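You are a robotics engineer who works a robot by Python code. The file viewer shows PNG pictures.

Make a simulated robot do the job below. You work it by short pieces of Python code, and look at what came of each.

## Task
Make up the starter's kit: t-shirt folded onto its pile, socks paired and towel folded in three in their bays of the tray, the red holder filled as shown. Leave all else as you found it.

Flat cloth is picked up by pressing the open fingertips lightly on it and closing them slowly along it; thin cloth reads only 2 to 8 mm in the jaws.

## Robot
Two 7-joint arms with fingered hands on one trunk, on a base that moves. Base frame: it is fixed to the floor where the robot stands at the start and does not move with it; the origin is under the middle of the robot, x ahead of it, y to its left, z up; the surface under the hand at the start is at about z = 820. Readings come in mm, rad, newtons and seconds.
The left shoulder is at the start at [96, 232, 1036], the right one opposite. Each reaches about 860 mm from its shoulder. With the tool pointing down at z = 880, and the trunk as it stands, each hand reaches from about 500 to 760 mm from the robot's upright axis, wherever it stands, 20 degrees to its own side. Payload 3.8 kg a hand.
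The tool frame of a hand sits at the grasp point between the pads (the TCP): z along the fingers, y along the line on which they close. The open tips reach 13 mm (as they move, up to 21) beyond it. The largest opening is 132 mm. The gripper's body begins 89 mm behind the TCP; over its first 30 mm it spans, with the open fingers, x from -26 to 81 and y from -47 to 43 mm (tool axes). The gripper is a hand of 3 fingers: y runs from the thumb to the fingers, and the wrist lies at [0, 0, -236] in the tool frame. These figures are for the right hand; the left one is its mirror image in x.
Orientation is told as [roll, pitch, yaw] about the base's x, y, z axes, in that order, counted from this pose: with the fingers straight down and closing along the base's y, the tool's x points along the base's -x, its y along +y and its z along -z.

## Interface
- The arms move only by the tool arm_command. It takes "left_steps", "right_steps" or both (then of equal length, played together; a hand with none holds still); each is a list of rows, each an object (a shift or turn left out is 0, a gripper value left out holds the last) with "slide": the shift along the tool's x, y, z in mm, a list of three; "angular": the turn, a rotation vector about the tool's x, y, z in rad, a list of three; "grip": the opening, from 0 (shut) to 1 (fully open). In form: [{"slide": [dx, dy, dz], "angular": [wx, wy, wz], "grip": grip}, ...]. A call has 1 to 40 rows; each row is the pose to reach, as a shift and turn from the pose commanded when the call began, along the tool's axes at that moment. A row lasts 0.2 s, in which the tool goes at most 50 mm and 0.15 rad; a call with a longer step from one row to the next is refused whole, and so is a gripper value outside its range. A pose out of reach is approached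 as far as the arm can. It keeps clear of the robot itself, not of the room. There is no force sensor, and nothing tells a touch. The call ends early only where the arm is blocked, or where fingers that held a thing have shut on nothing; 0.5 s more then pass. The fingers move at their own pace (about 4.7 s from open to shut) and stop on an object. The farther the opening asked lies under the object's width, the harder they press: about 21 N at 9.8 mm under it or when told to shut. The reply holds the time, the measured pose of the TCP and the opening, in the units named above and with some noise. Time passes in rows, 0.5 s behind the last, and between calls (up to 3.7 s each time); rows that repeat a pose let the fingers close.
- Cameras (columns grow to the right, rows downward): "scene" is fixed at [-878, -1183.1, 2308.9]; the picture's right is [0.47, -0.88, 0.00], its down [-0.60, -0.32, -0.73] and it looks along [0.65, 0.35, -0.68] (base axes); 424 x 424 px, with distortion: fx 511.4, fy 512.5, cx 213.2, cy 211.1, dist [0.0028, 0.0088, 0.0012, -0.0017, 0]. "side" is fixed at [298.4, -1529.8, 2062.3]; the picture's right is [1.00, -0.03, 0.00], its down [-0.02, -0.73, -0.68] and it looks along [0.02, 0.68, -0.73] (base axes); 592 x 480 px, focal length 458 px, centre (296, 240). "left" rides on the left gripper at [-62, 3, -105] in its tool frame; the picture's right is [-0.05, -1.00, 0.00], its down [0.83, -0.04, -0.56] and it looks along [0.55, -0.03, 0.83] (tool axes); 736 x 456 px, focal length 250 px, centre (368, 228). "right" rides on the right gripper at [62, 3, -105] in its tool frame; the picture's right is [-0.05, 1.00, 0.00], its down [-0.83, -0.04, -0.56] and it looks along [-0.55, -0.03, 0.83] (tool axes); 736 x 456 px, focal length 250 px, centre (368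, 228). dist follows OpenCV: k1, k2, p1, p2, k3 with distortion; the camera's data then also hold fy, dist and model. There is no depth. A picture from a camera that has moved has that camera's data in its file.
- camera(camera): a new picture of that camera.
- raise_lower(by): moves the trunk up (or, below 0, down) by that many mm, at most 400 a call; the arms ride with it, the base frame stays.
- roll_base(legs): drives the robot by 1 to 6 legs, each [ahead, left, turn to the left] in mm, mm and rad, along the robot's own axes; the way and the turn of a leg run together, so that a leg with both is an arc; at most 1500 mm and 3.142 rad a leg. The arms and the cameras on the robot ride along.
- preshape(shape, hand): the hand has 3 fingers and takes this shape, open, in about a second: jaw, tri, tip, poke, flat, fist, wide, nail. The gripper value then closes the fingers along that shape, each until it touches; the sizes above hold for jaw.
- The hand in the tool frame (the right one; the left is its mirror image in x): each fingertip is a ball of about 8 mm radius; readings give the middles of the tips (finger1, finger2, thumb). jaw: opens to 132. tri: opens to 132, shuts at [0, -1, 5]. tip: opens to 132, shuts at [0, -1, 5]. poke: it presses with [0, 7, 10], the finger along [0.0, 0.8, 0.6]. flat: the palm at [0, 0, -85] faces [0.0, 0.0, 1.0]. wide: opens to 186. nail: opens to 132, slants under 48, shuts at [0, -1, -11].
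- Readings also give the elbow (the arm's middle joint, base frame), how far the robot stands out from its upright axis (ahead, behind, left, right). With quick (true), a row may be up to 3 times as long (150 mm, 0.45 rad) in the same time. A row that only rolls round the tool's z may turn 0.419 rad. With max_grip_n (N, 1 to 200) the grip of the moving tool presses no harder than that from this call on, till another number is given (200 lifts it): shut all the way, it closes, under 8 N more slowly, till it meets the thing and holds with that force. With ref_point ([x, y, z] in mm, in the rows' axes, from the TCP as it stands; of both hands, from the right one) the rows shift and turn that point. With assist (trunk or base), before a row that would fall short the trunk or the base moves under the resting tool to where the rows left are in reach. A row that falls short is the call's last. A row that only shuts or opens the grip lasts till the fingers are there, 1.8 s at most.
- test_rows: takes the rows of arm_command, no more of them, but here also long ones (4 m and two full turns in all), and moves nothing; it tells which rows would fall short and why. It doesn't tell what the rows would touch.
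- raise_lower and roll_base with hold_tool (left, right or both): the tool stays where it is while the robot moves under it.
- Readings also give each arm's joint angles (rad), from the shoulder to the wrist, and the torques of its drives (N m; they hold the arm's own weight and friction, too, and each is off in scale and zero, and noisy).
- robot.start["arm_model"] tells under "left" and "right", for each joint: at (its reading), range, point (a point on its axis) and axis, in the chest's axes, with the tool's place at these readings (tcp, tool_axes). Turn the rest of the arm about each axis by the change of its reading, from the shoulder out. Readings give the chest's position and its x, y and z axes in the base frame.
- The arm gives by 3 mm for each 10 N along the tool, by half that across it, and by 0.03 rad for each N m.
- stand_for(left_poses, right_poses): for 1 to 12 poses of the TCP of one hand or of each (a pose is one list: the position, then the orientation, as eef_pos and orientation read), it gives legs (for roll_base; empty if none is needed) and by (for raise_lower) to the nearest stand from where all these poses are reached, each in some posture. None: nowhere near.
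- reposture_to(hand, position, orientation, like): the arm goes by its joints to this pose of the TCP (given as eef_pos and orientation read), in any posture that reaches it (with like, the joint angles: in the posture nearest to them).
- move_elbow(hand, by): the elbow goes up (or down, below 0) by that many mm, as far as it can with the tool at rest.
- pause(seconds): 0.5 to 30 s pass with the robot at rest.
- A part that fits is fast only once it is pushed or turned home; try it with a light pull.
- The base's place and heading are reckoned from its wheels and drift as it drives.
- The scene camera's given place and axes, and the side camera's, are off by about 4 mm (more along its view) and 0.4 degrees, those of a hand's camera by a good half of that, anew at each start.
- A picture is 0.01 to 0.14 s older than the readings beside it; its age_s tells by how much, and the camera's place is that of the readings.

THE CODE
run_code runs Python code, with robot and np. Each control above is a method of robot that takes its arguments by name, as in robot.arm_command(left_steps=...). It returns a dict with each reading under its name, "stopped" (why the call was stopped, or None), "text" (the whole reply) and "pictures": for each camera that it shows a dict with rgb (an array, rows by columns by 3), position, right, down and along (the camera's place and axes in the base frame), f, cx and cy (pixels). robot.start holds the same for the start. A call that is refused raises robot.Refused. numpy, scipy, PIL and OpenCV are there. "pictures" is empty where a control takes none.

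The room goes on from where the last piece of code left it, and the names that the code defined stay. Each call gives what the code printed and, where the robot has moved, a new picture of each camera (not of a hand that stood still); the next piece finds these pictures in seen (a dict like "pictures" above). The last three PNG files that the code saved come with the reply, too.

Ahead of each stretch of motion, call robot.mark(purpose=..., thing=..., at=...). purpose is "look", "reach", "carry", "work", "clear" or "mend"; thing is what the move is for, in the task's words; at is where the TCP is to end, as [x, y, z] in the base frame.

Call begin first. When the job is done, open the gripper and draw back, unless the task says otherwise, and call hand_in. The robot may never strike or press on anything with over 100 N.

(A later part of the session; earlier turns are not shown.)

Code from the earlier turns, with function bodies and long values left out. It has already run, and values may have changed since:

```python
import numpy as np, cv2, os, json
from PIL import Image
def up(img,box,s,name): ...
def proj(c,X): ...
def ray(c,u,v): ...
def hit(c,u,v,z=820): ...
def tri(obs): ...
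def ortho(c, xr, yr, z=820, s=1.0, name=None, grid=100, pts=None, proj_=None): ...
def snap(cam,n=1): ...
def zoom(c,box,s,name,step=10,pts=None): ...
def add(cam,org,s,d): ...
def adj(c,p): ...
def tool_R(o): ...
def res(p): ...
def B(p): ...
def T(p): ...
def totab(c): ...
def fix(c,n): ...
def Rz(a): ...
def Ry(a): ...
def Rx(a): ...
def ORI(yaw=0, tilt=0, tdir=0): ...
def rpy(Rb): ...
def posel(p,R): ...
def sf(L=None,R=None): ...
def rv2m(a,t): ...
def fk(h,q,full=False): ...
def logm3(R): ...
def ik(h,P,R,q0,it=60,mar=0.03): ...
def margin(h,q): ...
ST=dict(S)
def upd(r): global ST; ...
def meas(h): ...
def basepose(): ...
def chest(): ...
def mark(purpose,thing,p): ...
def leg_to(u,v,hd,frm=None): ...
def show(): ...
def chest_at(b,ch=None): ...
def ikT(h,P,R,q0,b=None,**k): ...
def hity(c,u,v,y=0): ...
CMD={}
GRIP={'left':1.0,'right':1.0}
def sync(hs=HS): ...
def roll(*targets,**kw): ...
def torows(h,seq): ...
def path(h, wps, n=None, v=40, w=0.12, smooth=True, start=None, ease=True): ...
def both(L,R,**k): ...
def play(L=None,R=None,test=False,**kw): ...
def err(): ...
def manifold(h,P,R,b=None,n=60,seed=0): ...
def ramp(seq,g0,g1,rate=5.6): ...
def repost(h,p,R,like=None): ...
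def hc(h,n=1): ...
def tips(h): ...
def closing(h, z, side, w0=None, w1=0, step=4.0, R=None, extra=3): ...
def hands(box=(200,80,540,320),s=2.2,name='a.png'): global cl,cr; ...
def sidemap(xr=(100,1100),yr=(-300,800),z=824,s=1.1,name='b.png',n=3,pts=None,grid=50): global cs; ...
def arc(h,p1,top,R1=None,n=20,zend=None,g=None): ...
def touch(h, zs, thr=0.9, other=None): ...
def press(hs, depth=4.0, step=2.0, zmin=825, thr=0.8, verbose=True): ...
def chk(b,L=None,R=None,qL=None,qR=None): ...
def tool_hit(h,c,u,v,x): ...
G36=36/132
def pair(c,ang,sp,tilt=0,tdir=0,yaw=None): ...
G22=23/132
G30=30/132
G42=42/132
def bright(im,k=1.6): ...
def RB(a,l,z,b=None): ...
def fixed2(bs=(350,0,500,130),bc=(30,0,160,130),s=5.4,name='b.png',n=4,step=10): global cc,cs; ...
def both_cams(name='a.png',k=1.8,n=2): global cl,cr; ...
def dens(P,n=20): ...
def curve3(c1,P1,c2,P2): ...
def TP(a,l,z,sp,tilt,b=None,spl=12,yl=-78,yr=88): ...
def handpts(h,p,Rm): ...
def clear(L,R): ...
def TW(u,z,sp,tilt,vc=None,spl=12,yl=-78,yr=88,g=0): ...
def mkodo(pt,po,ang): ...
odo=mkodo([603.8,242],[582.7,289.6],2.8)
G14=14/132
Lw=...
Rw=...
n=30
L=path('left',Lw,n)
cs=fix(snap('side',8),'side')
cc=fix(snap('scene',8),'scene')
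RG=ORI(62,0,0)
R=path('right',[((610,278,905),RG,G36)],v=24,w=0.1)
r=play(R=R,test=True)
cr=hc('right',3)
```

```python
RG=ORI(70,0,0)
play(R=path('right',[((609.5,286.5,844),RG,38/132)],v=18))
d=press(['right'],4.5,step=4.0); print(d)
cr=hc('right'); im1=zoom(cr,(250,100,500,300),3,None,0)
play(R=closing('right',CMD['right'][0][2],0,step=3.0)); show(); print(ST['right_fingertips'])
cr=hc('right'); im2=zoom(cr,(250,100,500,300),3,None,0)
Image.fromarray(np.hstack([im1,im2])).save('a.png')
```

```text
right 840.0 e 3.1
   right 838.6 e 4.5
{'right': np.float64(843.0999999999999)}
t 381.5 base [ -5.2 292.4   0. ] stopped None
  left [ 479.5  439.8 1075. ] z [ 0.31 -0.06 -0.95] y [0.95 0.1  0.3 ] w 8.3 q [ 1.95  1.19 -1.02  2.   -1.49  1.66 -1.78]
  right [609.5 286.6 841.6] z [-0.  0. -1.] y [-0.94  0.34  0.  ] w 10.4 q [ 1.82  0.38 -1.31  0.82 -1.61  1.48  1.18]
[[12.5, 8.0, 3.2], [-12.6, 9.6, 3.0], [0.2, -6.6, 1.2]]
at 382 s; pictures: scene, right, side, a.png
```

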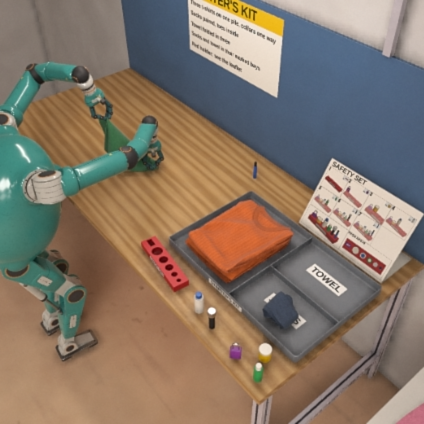

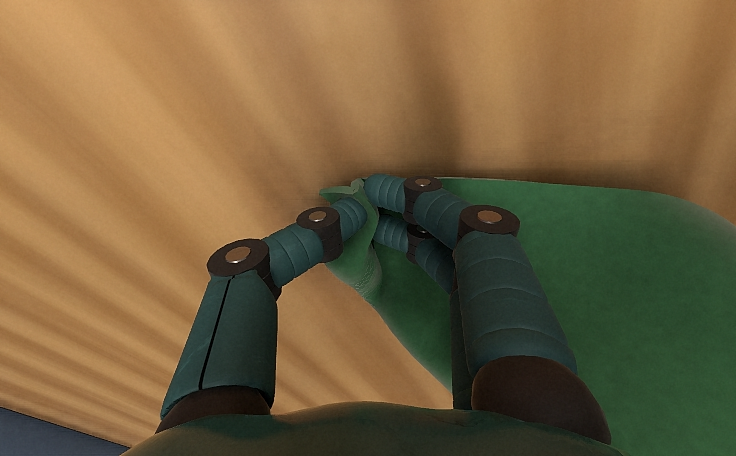

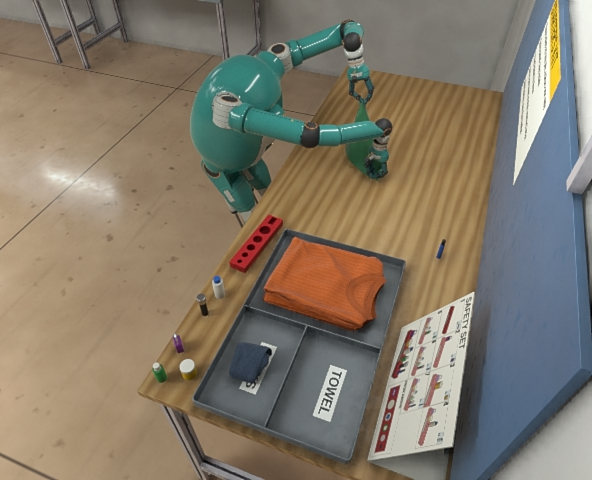

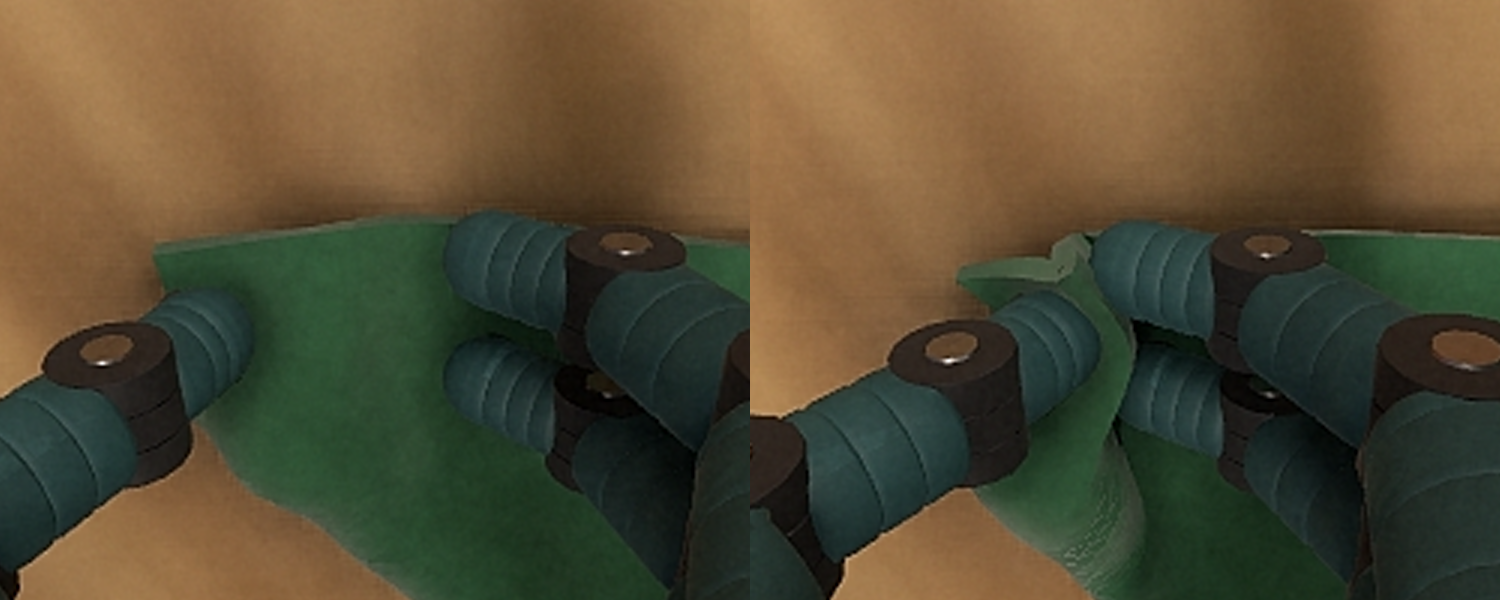

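```python
n=14
R1=path('right',[((608,286,900),ORI(70,3,20),0),((620,290,1040),ORI(60,16,20),0)],n)
L1=path('left',[((520,500,1010),ORI(-75,22,-10),0),((560,500,930),ORI(-60,28,-10),0)],n)
print(clear(L1,R1),[round(np.linalg.norm(a[0]-b[0])) for a,b in zip(L1,R1)])
L1b=[(L1[-1][0],L1[-1][1],G22)]*1
n=16
L2=path('left',[((520,545,985),ORI(-45,38,-15),G36),((490,540,1060),ORI(-20,52,-20),G42)],n,start=L1b[-1])
R2=path('right',[((660,330,1200),ORI(30,33,22),0)],n,start=R1[-1])
print(clear(L2,R2))
chk(basepose(),L=[L2[-1][:2]],R=[R2[-1][:2]])
r=play(L=L1+L1b+L2,R=R1+[R1[-1]]+R2,test=True)
assert 'every row' in r['text']
mark('mend','towel',R2[-1][0])
r=play(L=L1,R=R1); show(); print(ST['right_fingertips'])
if not r['stopped'] and ST['right_width']>3:
    play(L=L1b); play(L=L2,R=R2); show(); print(ST['right_fingertips'])
both_cams(); fixed2((330,50,450,190),(80,60,190,200),s=6)
```

```text
[127. 125. 117. 112. 111. 112. 115. 113. 111. 103. 100.  98.  97.  98.] [304, 292, 280, 270, 260, 251, 242, 233, 227, 225, 227, 233, 240, 245]
[105. 118. 132. 146. 157. 165. 170. 176. 183. 189. 195. 201. 207. 213.
 217. 219.]
   left [ 490.  540. 1060.] e 0.1 q [ 1.45  1.88 -0.87  2.42 -1.92  0.81 -0.64] mar 0.09 elbow [ 123.  833. 1221.]
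   right [ 660.  330. 1200.] e 0.0 q [ 2.33  0.54 -1.18  0.89 -1.63  1.47  1.95] mar 0.54 elbow [ 358.   78. 1277.]
TEST 31 rows: every row is in reach
left fingertips at the last pose, as now bent (base frame): [[675.0, 310.0, 1067.0], [665.0, 321.0, 1048.0], [656.0, 304.0, 1059.0]]
right fingertips at the last pose, as now bent (base frame): [[727.0, 55.0, 1190.0], [747.0, 62.0, 1203.0], [737.0, 43.0, 1200.0]]
t 384.8 base [ -5.3 292.5   0. ] stopped None
  left [560.2 500.5 929.9] z [ 0.47 -0.08 -0.88] y [0.78 0.52 0.36] w 8.3 q [ 1.57  1.28 -1.12  2.   -1.94  1.25 -1.47]
  right [ 620.2  290.4 1040.3] z [ 0.26  0.09 -0.96] y [-0.84  0.51 -0.18] w 9.0 q [ 2.05  0.61 -1.2   1.17 -1.62  1.55  1.53]
[[12.5, 8.0, 3.2], [-11.9, 7.9, 3.4], [0.2, -6.6, 1.2]]
t 389.4 base [ -5.2 292.4   0. ] stopped None
  left [ 490.3  540.4 1060.3] z [ 0.74 -0.27 -0.62] y [0.34 0.94 0.  ] w 40.7 q [ 1.44  1.87 -0.88  2.43 -1.94  0.81 -0.63]
  right [ 660.1  329.8 1200.7] z [ 0.51  0.2  -0.84] y [-0.48  0.88 -0.08] w 8.6 q [ 2.28  0.54 -1.13  0.92 -1.69  1.49  1.96]
[[12.5, 6.4, 2.2], [-12.2, 8.7, 2.9], [0.2, -6.6, 1.2]]
at 391 s; pictures: scene, right, left, side, a.png, b.png
```

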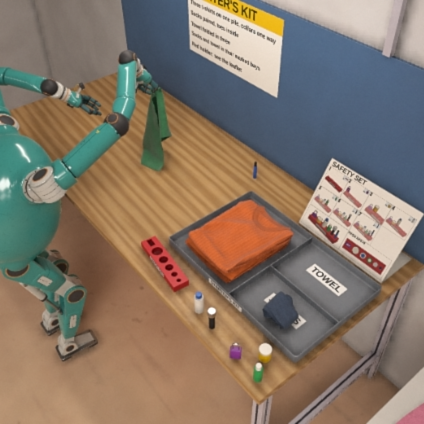

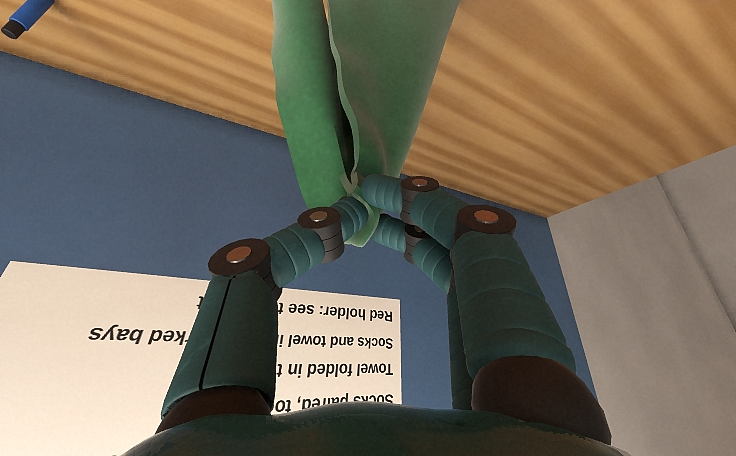

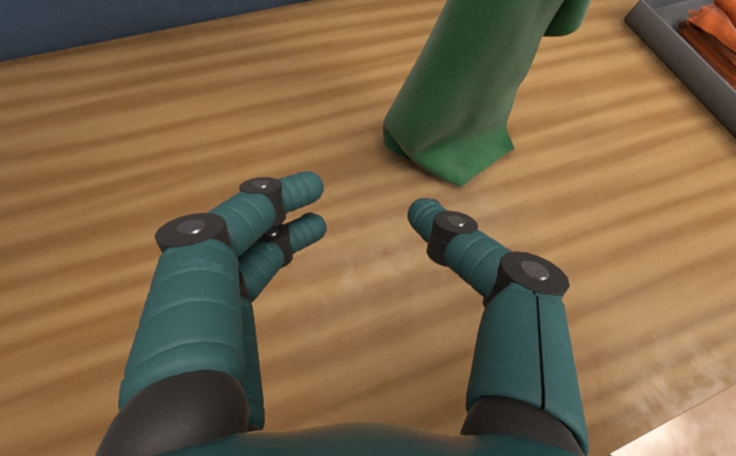

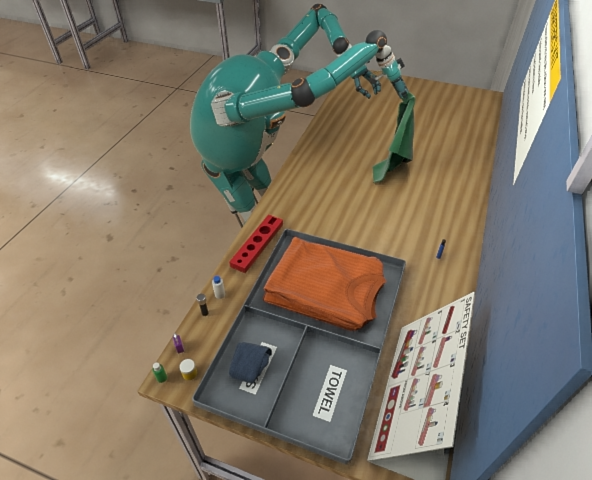

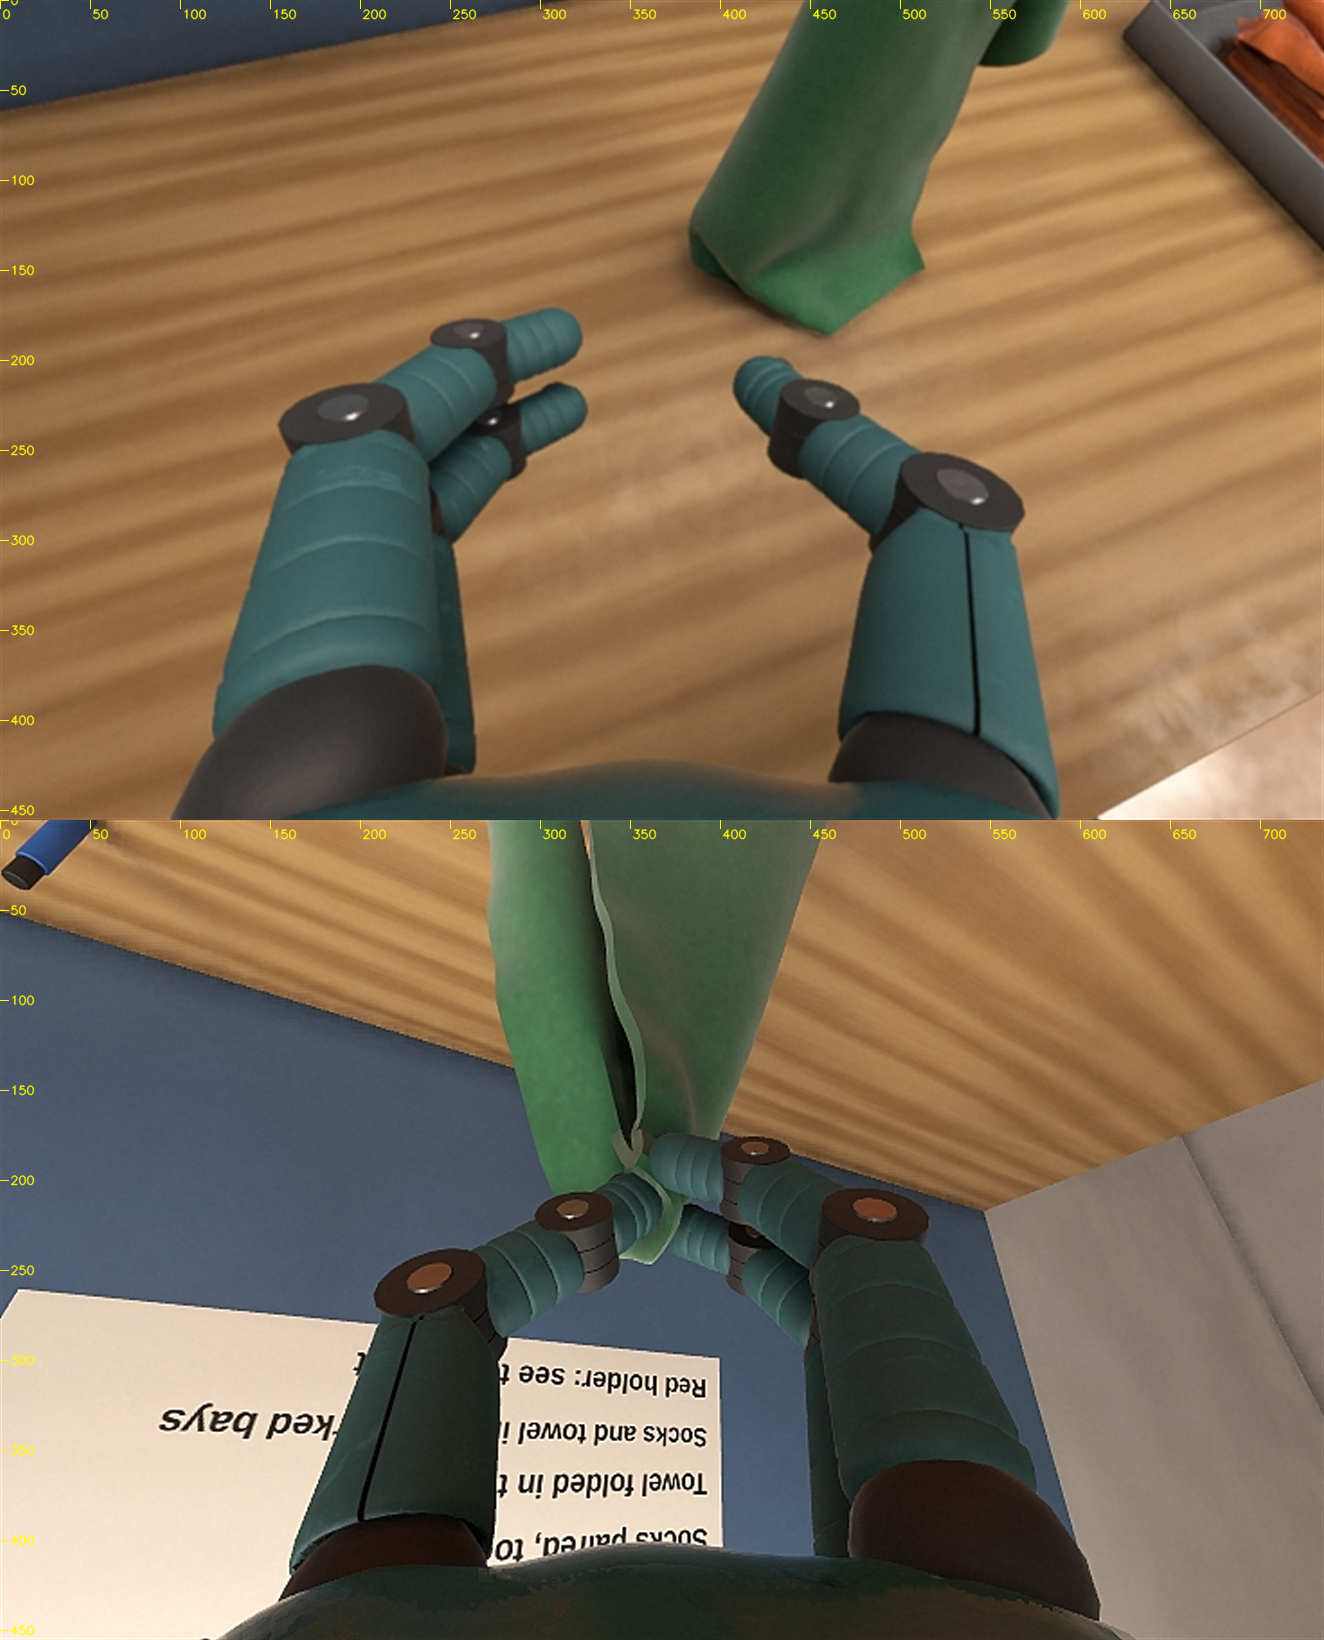

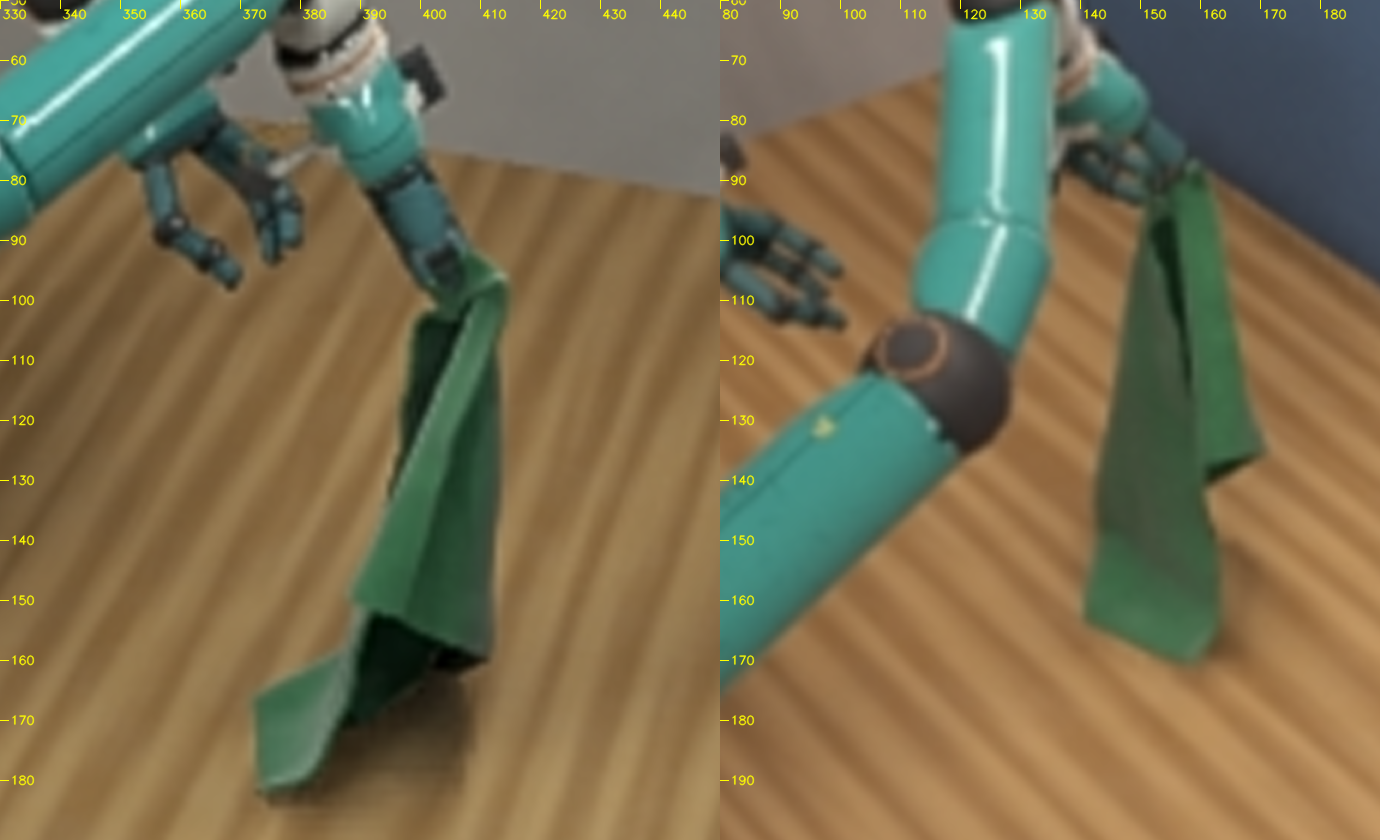

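```python
cl=hc('left',1);cr=hc('right',1); cs=fix(snap('side',4),'side'); cc=fix(snap('scene',4),'scene')
Image.fromarray(np.hstack([zoom(cs,(365,85,425,190),9,None,5),zoom(cc,(130,75,190,180),9,None,5)])).save('b.png')
Image.fromarray(np.vstack([bright(zoom(cl,(370,0,620,200),4,None,10),1.4),zoom(cr,(230,0,480,260),4,None,10)])).save('a.png')
P0=tips('right').mean(0)
for a,b in [((389,150),(161,138)),((397,153),(171,135)),((389,150),(171,135)),((411,160),(171,135)),((373,181.5),(158,170)),((372,166),(141,163.5))]:
    X,e=tri([(odo(cs),*a),(odo(cc),*b)]); print(a,b,np.round(X),e,round(np.linalg.norm(X-P0)),np.round(proj(cl,X)),np.round(proj(cr,X)))
```

```text
(389, 150) (161, 138) [648. 262. 990.] [1.8 1.8] 221 [563.  36.] [300. -97.]
(397, 153) (171, 135) [ 685.  235. 1005.] [1.3 1.3] 218 [577.  -7.] [248. -43.]
(389, 150) (171, 135) [ 661.  193. 1039.] [2.1 2.1] 212 [659. -41.] [ 150. -119.]
(411, 160) (171, 135) [734. 315. 936.] [3.4 3.4] 273 [466.  41.] [338.  25.]
(373, 181.5) (158, 170) [608. 245. 835.] [0.8 0.8] 378 [512. 150.] [ 320. -273.]
(372, 166) (141, 163.5) [573. 342. 832.] [1.7 1.7] 377 [466. 185.] [ 452. -241.]
at 391 s; pictures: b.png, a.png
```

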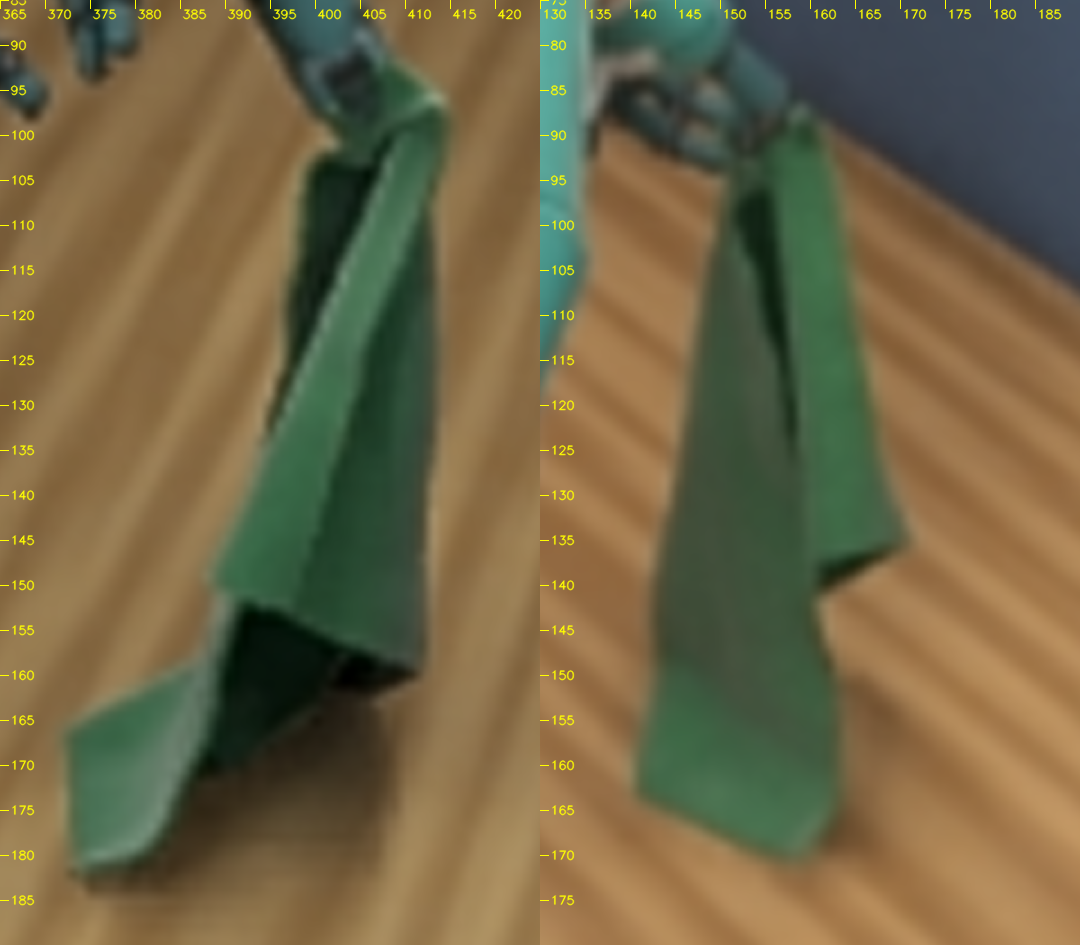

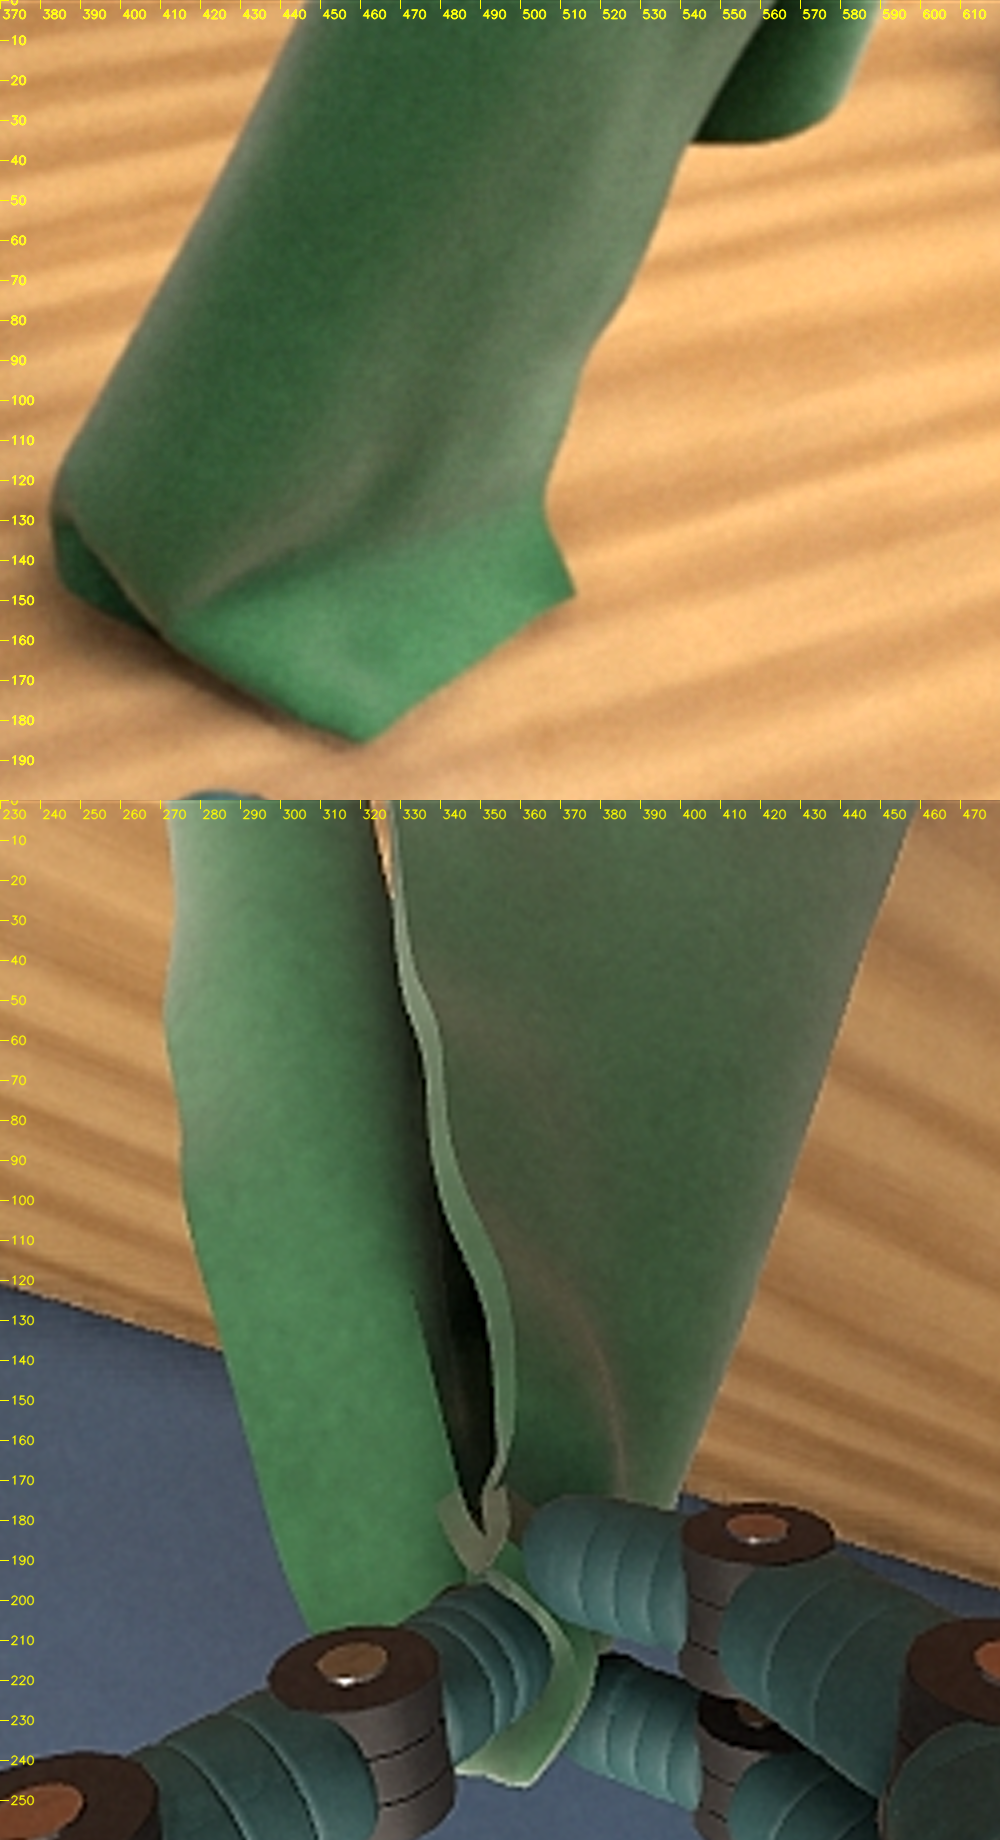

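```python
n=24
R=path('right',[((660,290,1270),ORI(90,35,15),0),((655,270,1285),ORI(160,38,10),0)],n)
L=path('left',[((480,570,1130),ORI(-30,55,-35),G42)],n)
print(clear(L,R)); chk(basepose(),L=[L[-1][:2]],R=[R[-1][:2]])
r=play(L=L,R=R,test=True)
assert 'every row' in r['text']
mark('mend','towel',R[-1][0])
play(L=L,R=R); show(); print(ST['right_fingertips'])
both_cams(n=1); fixed2((330,50,450,190),(80,60,190,200),s=6,n=2)
```

```text
[222. 227. 233. 240. 247. 255. 263. 271. 279. 286. 294. 302. 310. 316.
 318. 320. 322. 324. 326. 327. 329. 330. 331. 331.]
   left [ 480.  570. 1130.] e 0.0 q [ 1.53  2.09 -0.91  2.22 -1.09  0.62 -1.49] mar 0.29 elbow [  62.  828. 1249.]
   right [ 655.  270. 1285.] e 0.0 q [ 2.46  0.64 -1.22  0.89 -1.66  1.55 -0.41] mar 0.45 elbow [ 335.   57. 1320.]
TEST 24 rows: every row is in reach
left fingertips at the last pose, as now bent (base frame): [[693.0, 349.0, 1135.0], [683.0, 359.0, 1115.0], [640.0, 321.0, 1130.0]]
right fingertips at the last pose, as now bent (base frame): [[713.0, -16.0, 1287.0], [698.0, -3.0, 1274.0], [713.0, 2.0, 1286.0]]
t 396.1 base [ -5.2 292.4   0. ] stopped None
  left [ 479.7  569.6 1129.5] z [ 0.67 -0.47 -0.57] y [ 0.53  0.84 -0.07] w 40.7 q [ 1.52  2.08 -0.92  2.23 -1.11  0.61 -1.48]
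  right [ 654.7  269.9 1284.7] z [ 0.6   0.1  -0.79] y [-0.24 -0.92 -0.3 ] w 5.8 q [ 2.42  0.64 -1.2   0.91 -1.68  1.56 -0.4 ]
[[12.1, 7.8, 3.1], [-12.4, 6.7, 2.4], [-0.2, -6.3, 0.5]]
at 398 s; pictures: scene, right, left, side, a.png, b.png
```

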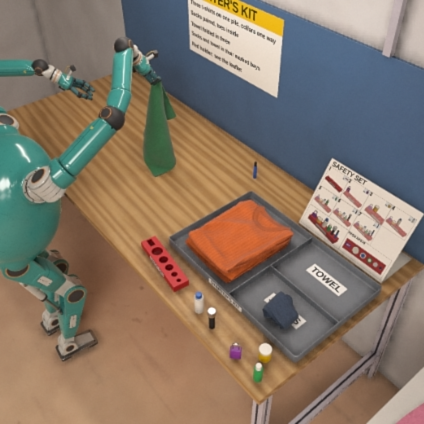

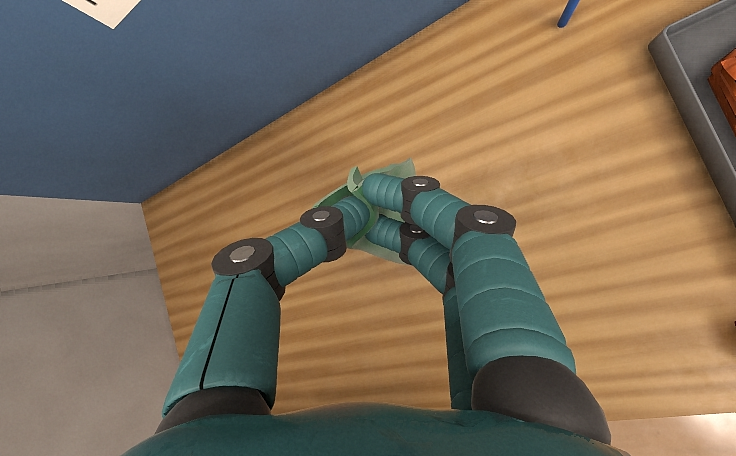

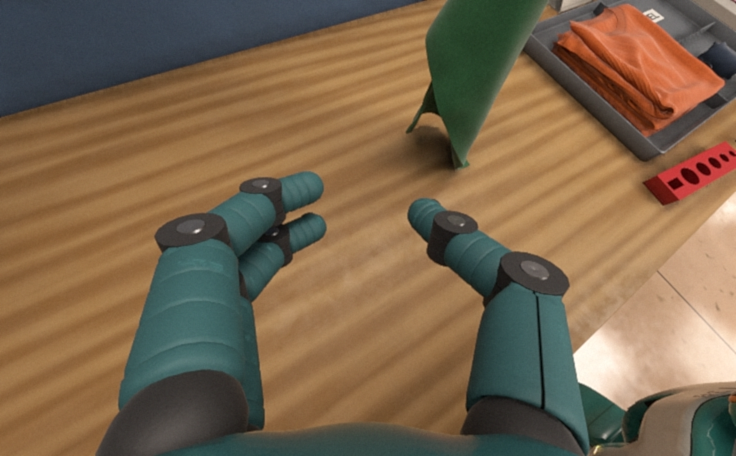

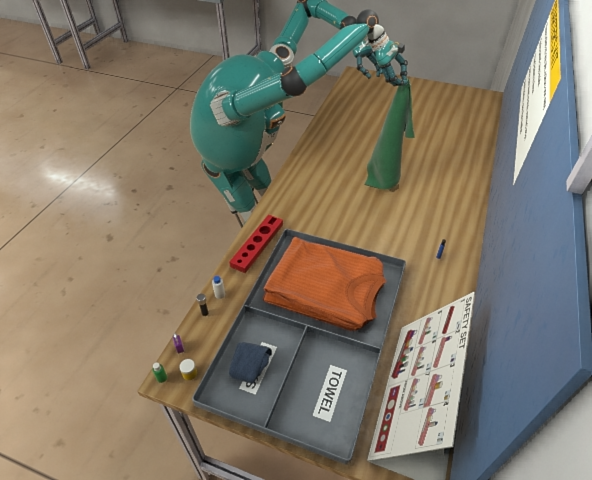

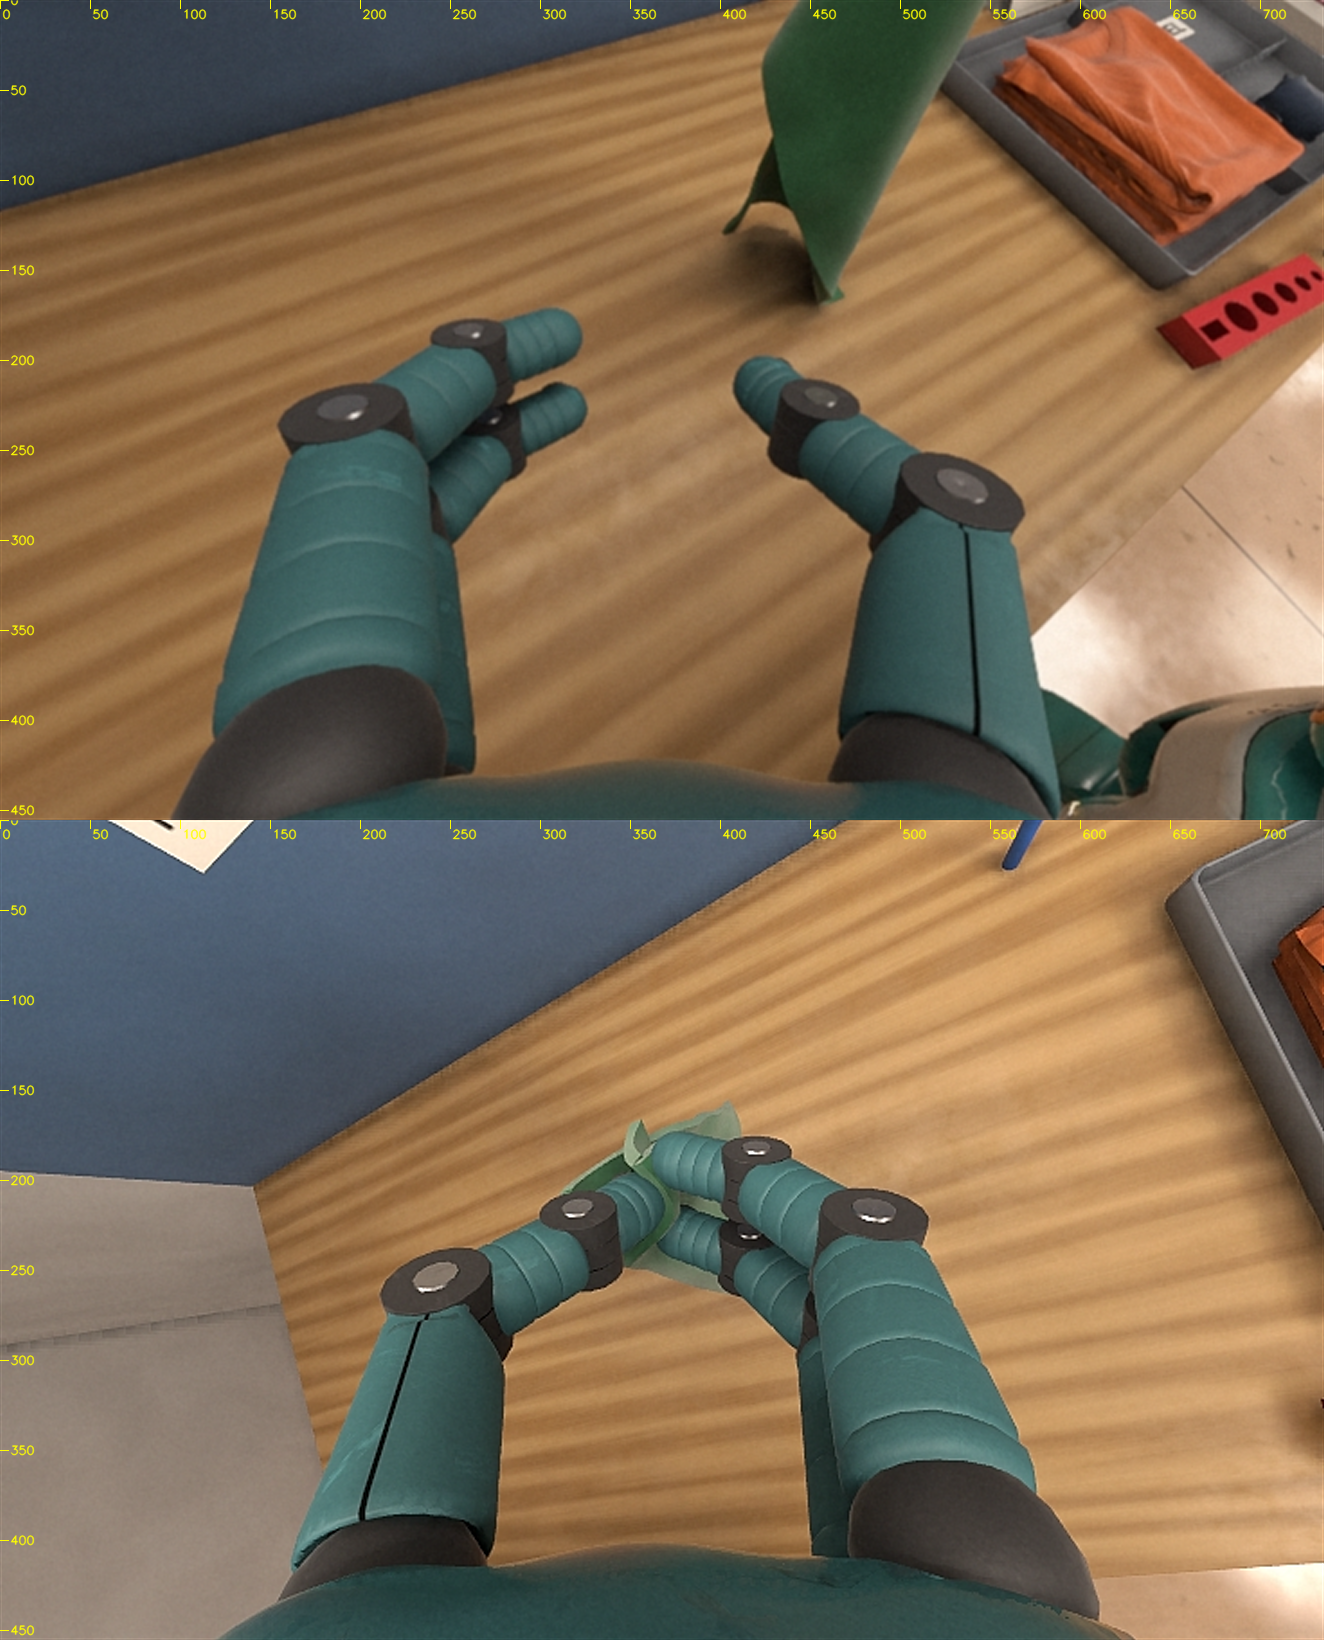

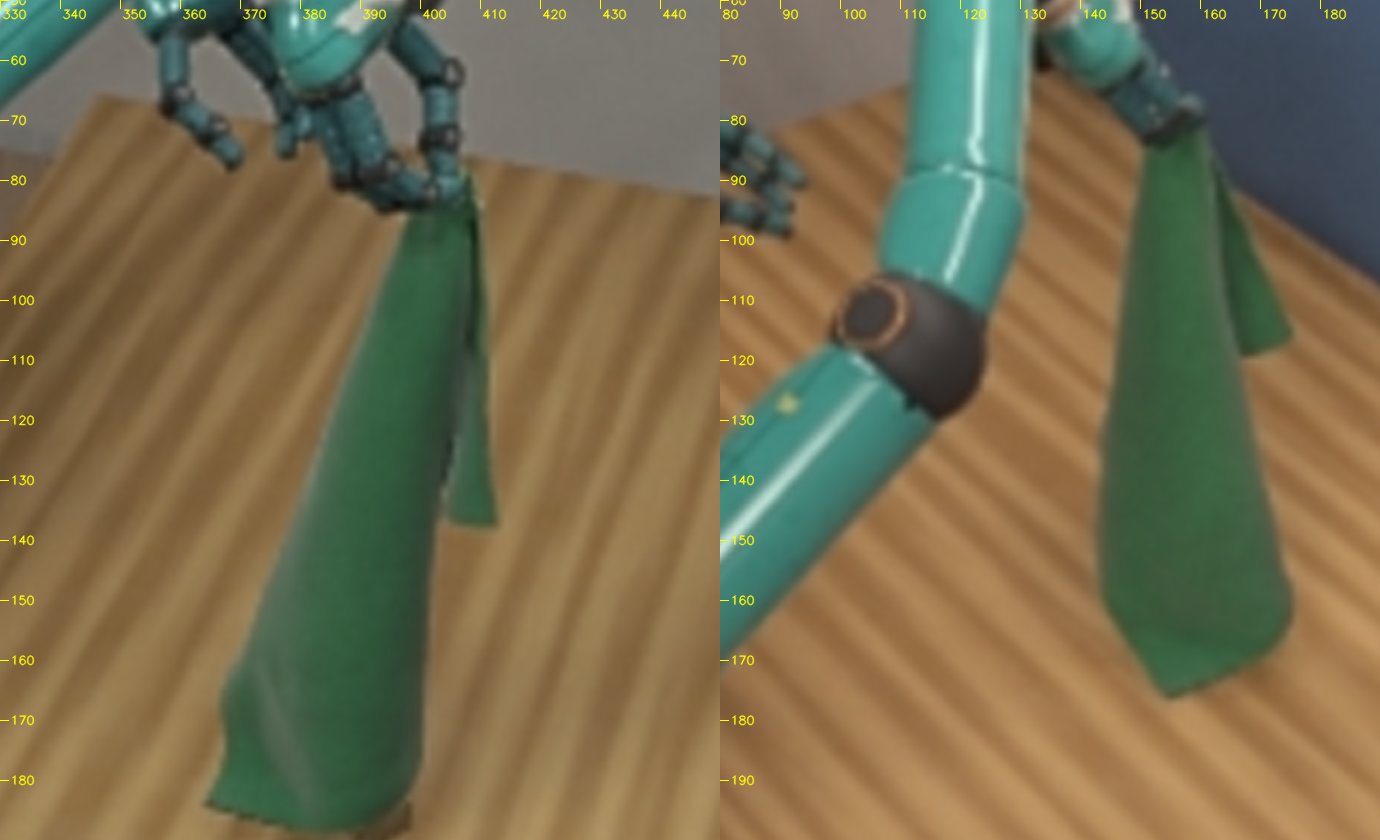

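```python
cl=hc('left',1);cr=hc('right',1); cs=fix(snap('side',3),'side'); cc=fix(snap('scene',3),'scene')
P0=tips('right').mean(0)
for a,b in [((412.5,137.5),(175.5,116.5)),((404,136.5),(167,119.5)),((364,184),(155,176))]:
    X,e=tri([(odo(cs),*a),(odo(cc),*b)]); print(a,b,np.round(X),e,round(np.linalg.norm(X-P0)),np.round(proj(cl,X)),np.round(proj(cr,X)))
Image.fromarray(np.hstack([zoom(cr,(290,130,450,280),5,None,10),zoom(cl,(380,0,560,180),5*150/180,None,10)[:750]])).save('a.png')
Image.fromarray(np.hstack([zoom(cs,(355,70,425,195),7,None,5),zoom(cc,(125,65,195,190),7,None,5)])).save('b.png')
```

```text
(412.5, 137.5) (175.5, 116.5) [ 728.  256. 1074.] [0.8 0.8] 221 [474. -28.] [417. 163.]
(404, 136.5) (167, 119.5) [ 694.  274. 1060.] [0.9 0.9] 225 [475.   3.] [414. 194.]
(364, 184) (155, 176) [577. 222. 829.] [0.8 0.8] 463 [471. 164.] [471. 251.]
at 400 s; pictures: a.png, b.png
```

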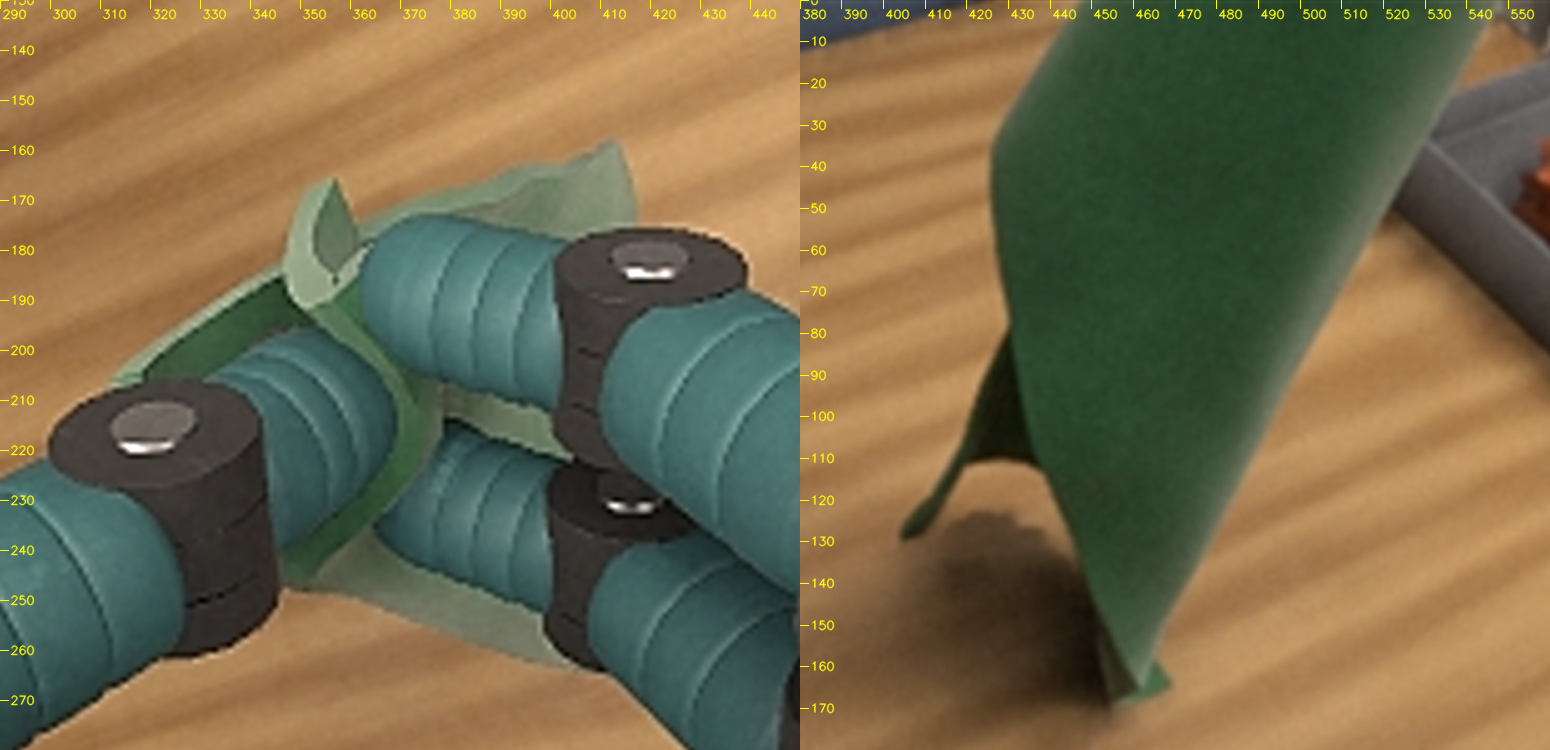

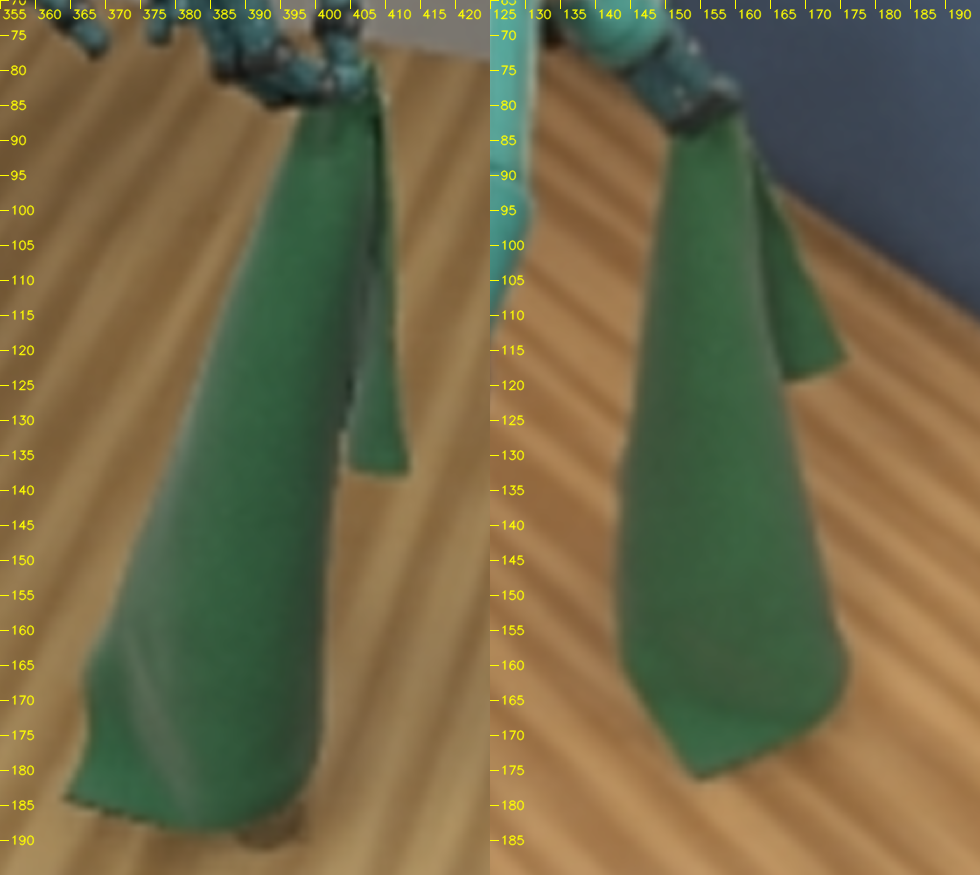

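```python
n=32
R=path('right',[((650,265,1335),ORI(185,38,15),0),((645,255,1340),ORI(240,38,32),0),((640,250,1335),ORI(290,38,45),0),((640,250,1296),ORI(298,38,45),0)],n)
print(clear([CMD['left']]*n,R)); chk(basepose(),R=[R[i][:2] for i in (8,16,24,31)])
r=play(R=R,test=True)
assert 'every row' in r['text']
mark('mend','towel',R[-1][0])
play(R=R); show(); print(ST['right_fingertips'])
both_cams(n=1); fixed2((330,50,450,190),(80,60,190,200),s=6,n=2)
```

```text
[332. 332. 333. 334. 335. 335. 335. 335. 335. 336. 337. 338. 339. 341.
 343. 345. 347. 350. 352. 355. 358. 361. 364. 367. 371. 369. 368. 366.
 365. 360. 349. 345.]
   right [ 649.  263. 1337.] e 0.1 q [ 2.53  0.61 -1.18  0.68 -1.59  1.58 -1.2 ] mar 0.43 elbow [ 320.   70. 1340.]
   right [ 646.  256. 1340.] e 0.1 q [ 2.52  0.65 -1.15  0.65 -1.49  1.57 -1.86] mar 0.44 elbow [ 322.   57. 1338.]
   right [ 641.  251. 1339.] e 0.2 q [ 2.49  0.67 -1.1   0.63 -1.42  1.58 -2.5 ] mar 0.43 elbow [ 326.   46. 1333.]
   right [ 640.  250. 1296.] e 0.3 q [ 2.36  0.76 -1.05  0.85 -1.41  1.54 -2.89] mar 0.12 elbow [ 341.   10. 1303.]
TEST 32 rows: every row is in reach
right fingertips at the last pose, as now bent (base frame): [[692.0, -3.0, 1300.0], [695.0, -27.0, 1295.0], [682.0, -16.0, 1292.0]]
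t 406.3 base [ -5.2 292.4   0. ] stopped None
  left [ 479.8  569.8 1129.6] z [ 0.67 -0.47 -0.57] y [ 0.53  0.84 -0.07] w 40.7 q [ 1.52  2.08 -0.92  2.23 -1.11  0.61 -1.48]
  right [ 639.7  249.8 1296.1] z [ 0.43  0.44 -0.79] y [0.74 0.33 0.59] w 5.4 q [ 2.32  0.77 -0.99  0.88 -1.45  1.55 -2.87]
[[12.1, 6.1, 3.0], [-12.4, 6.7, 2.4], [-0.2, -6.3, 0.5]]
at 408 s; pictures: scene, right, side, a.png, b.png
```

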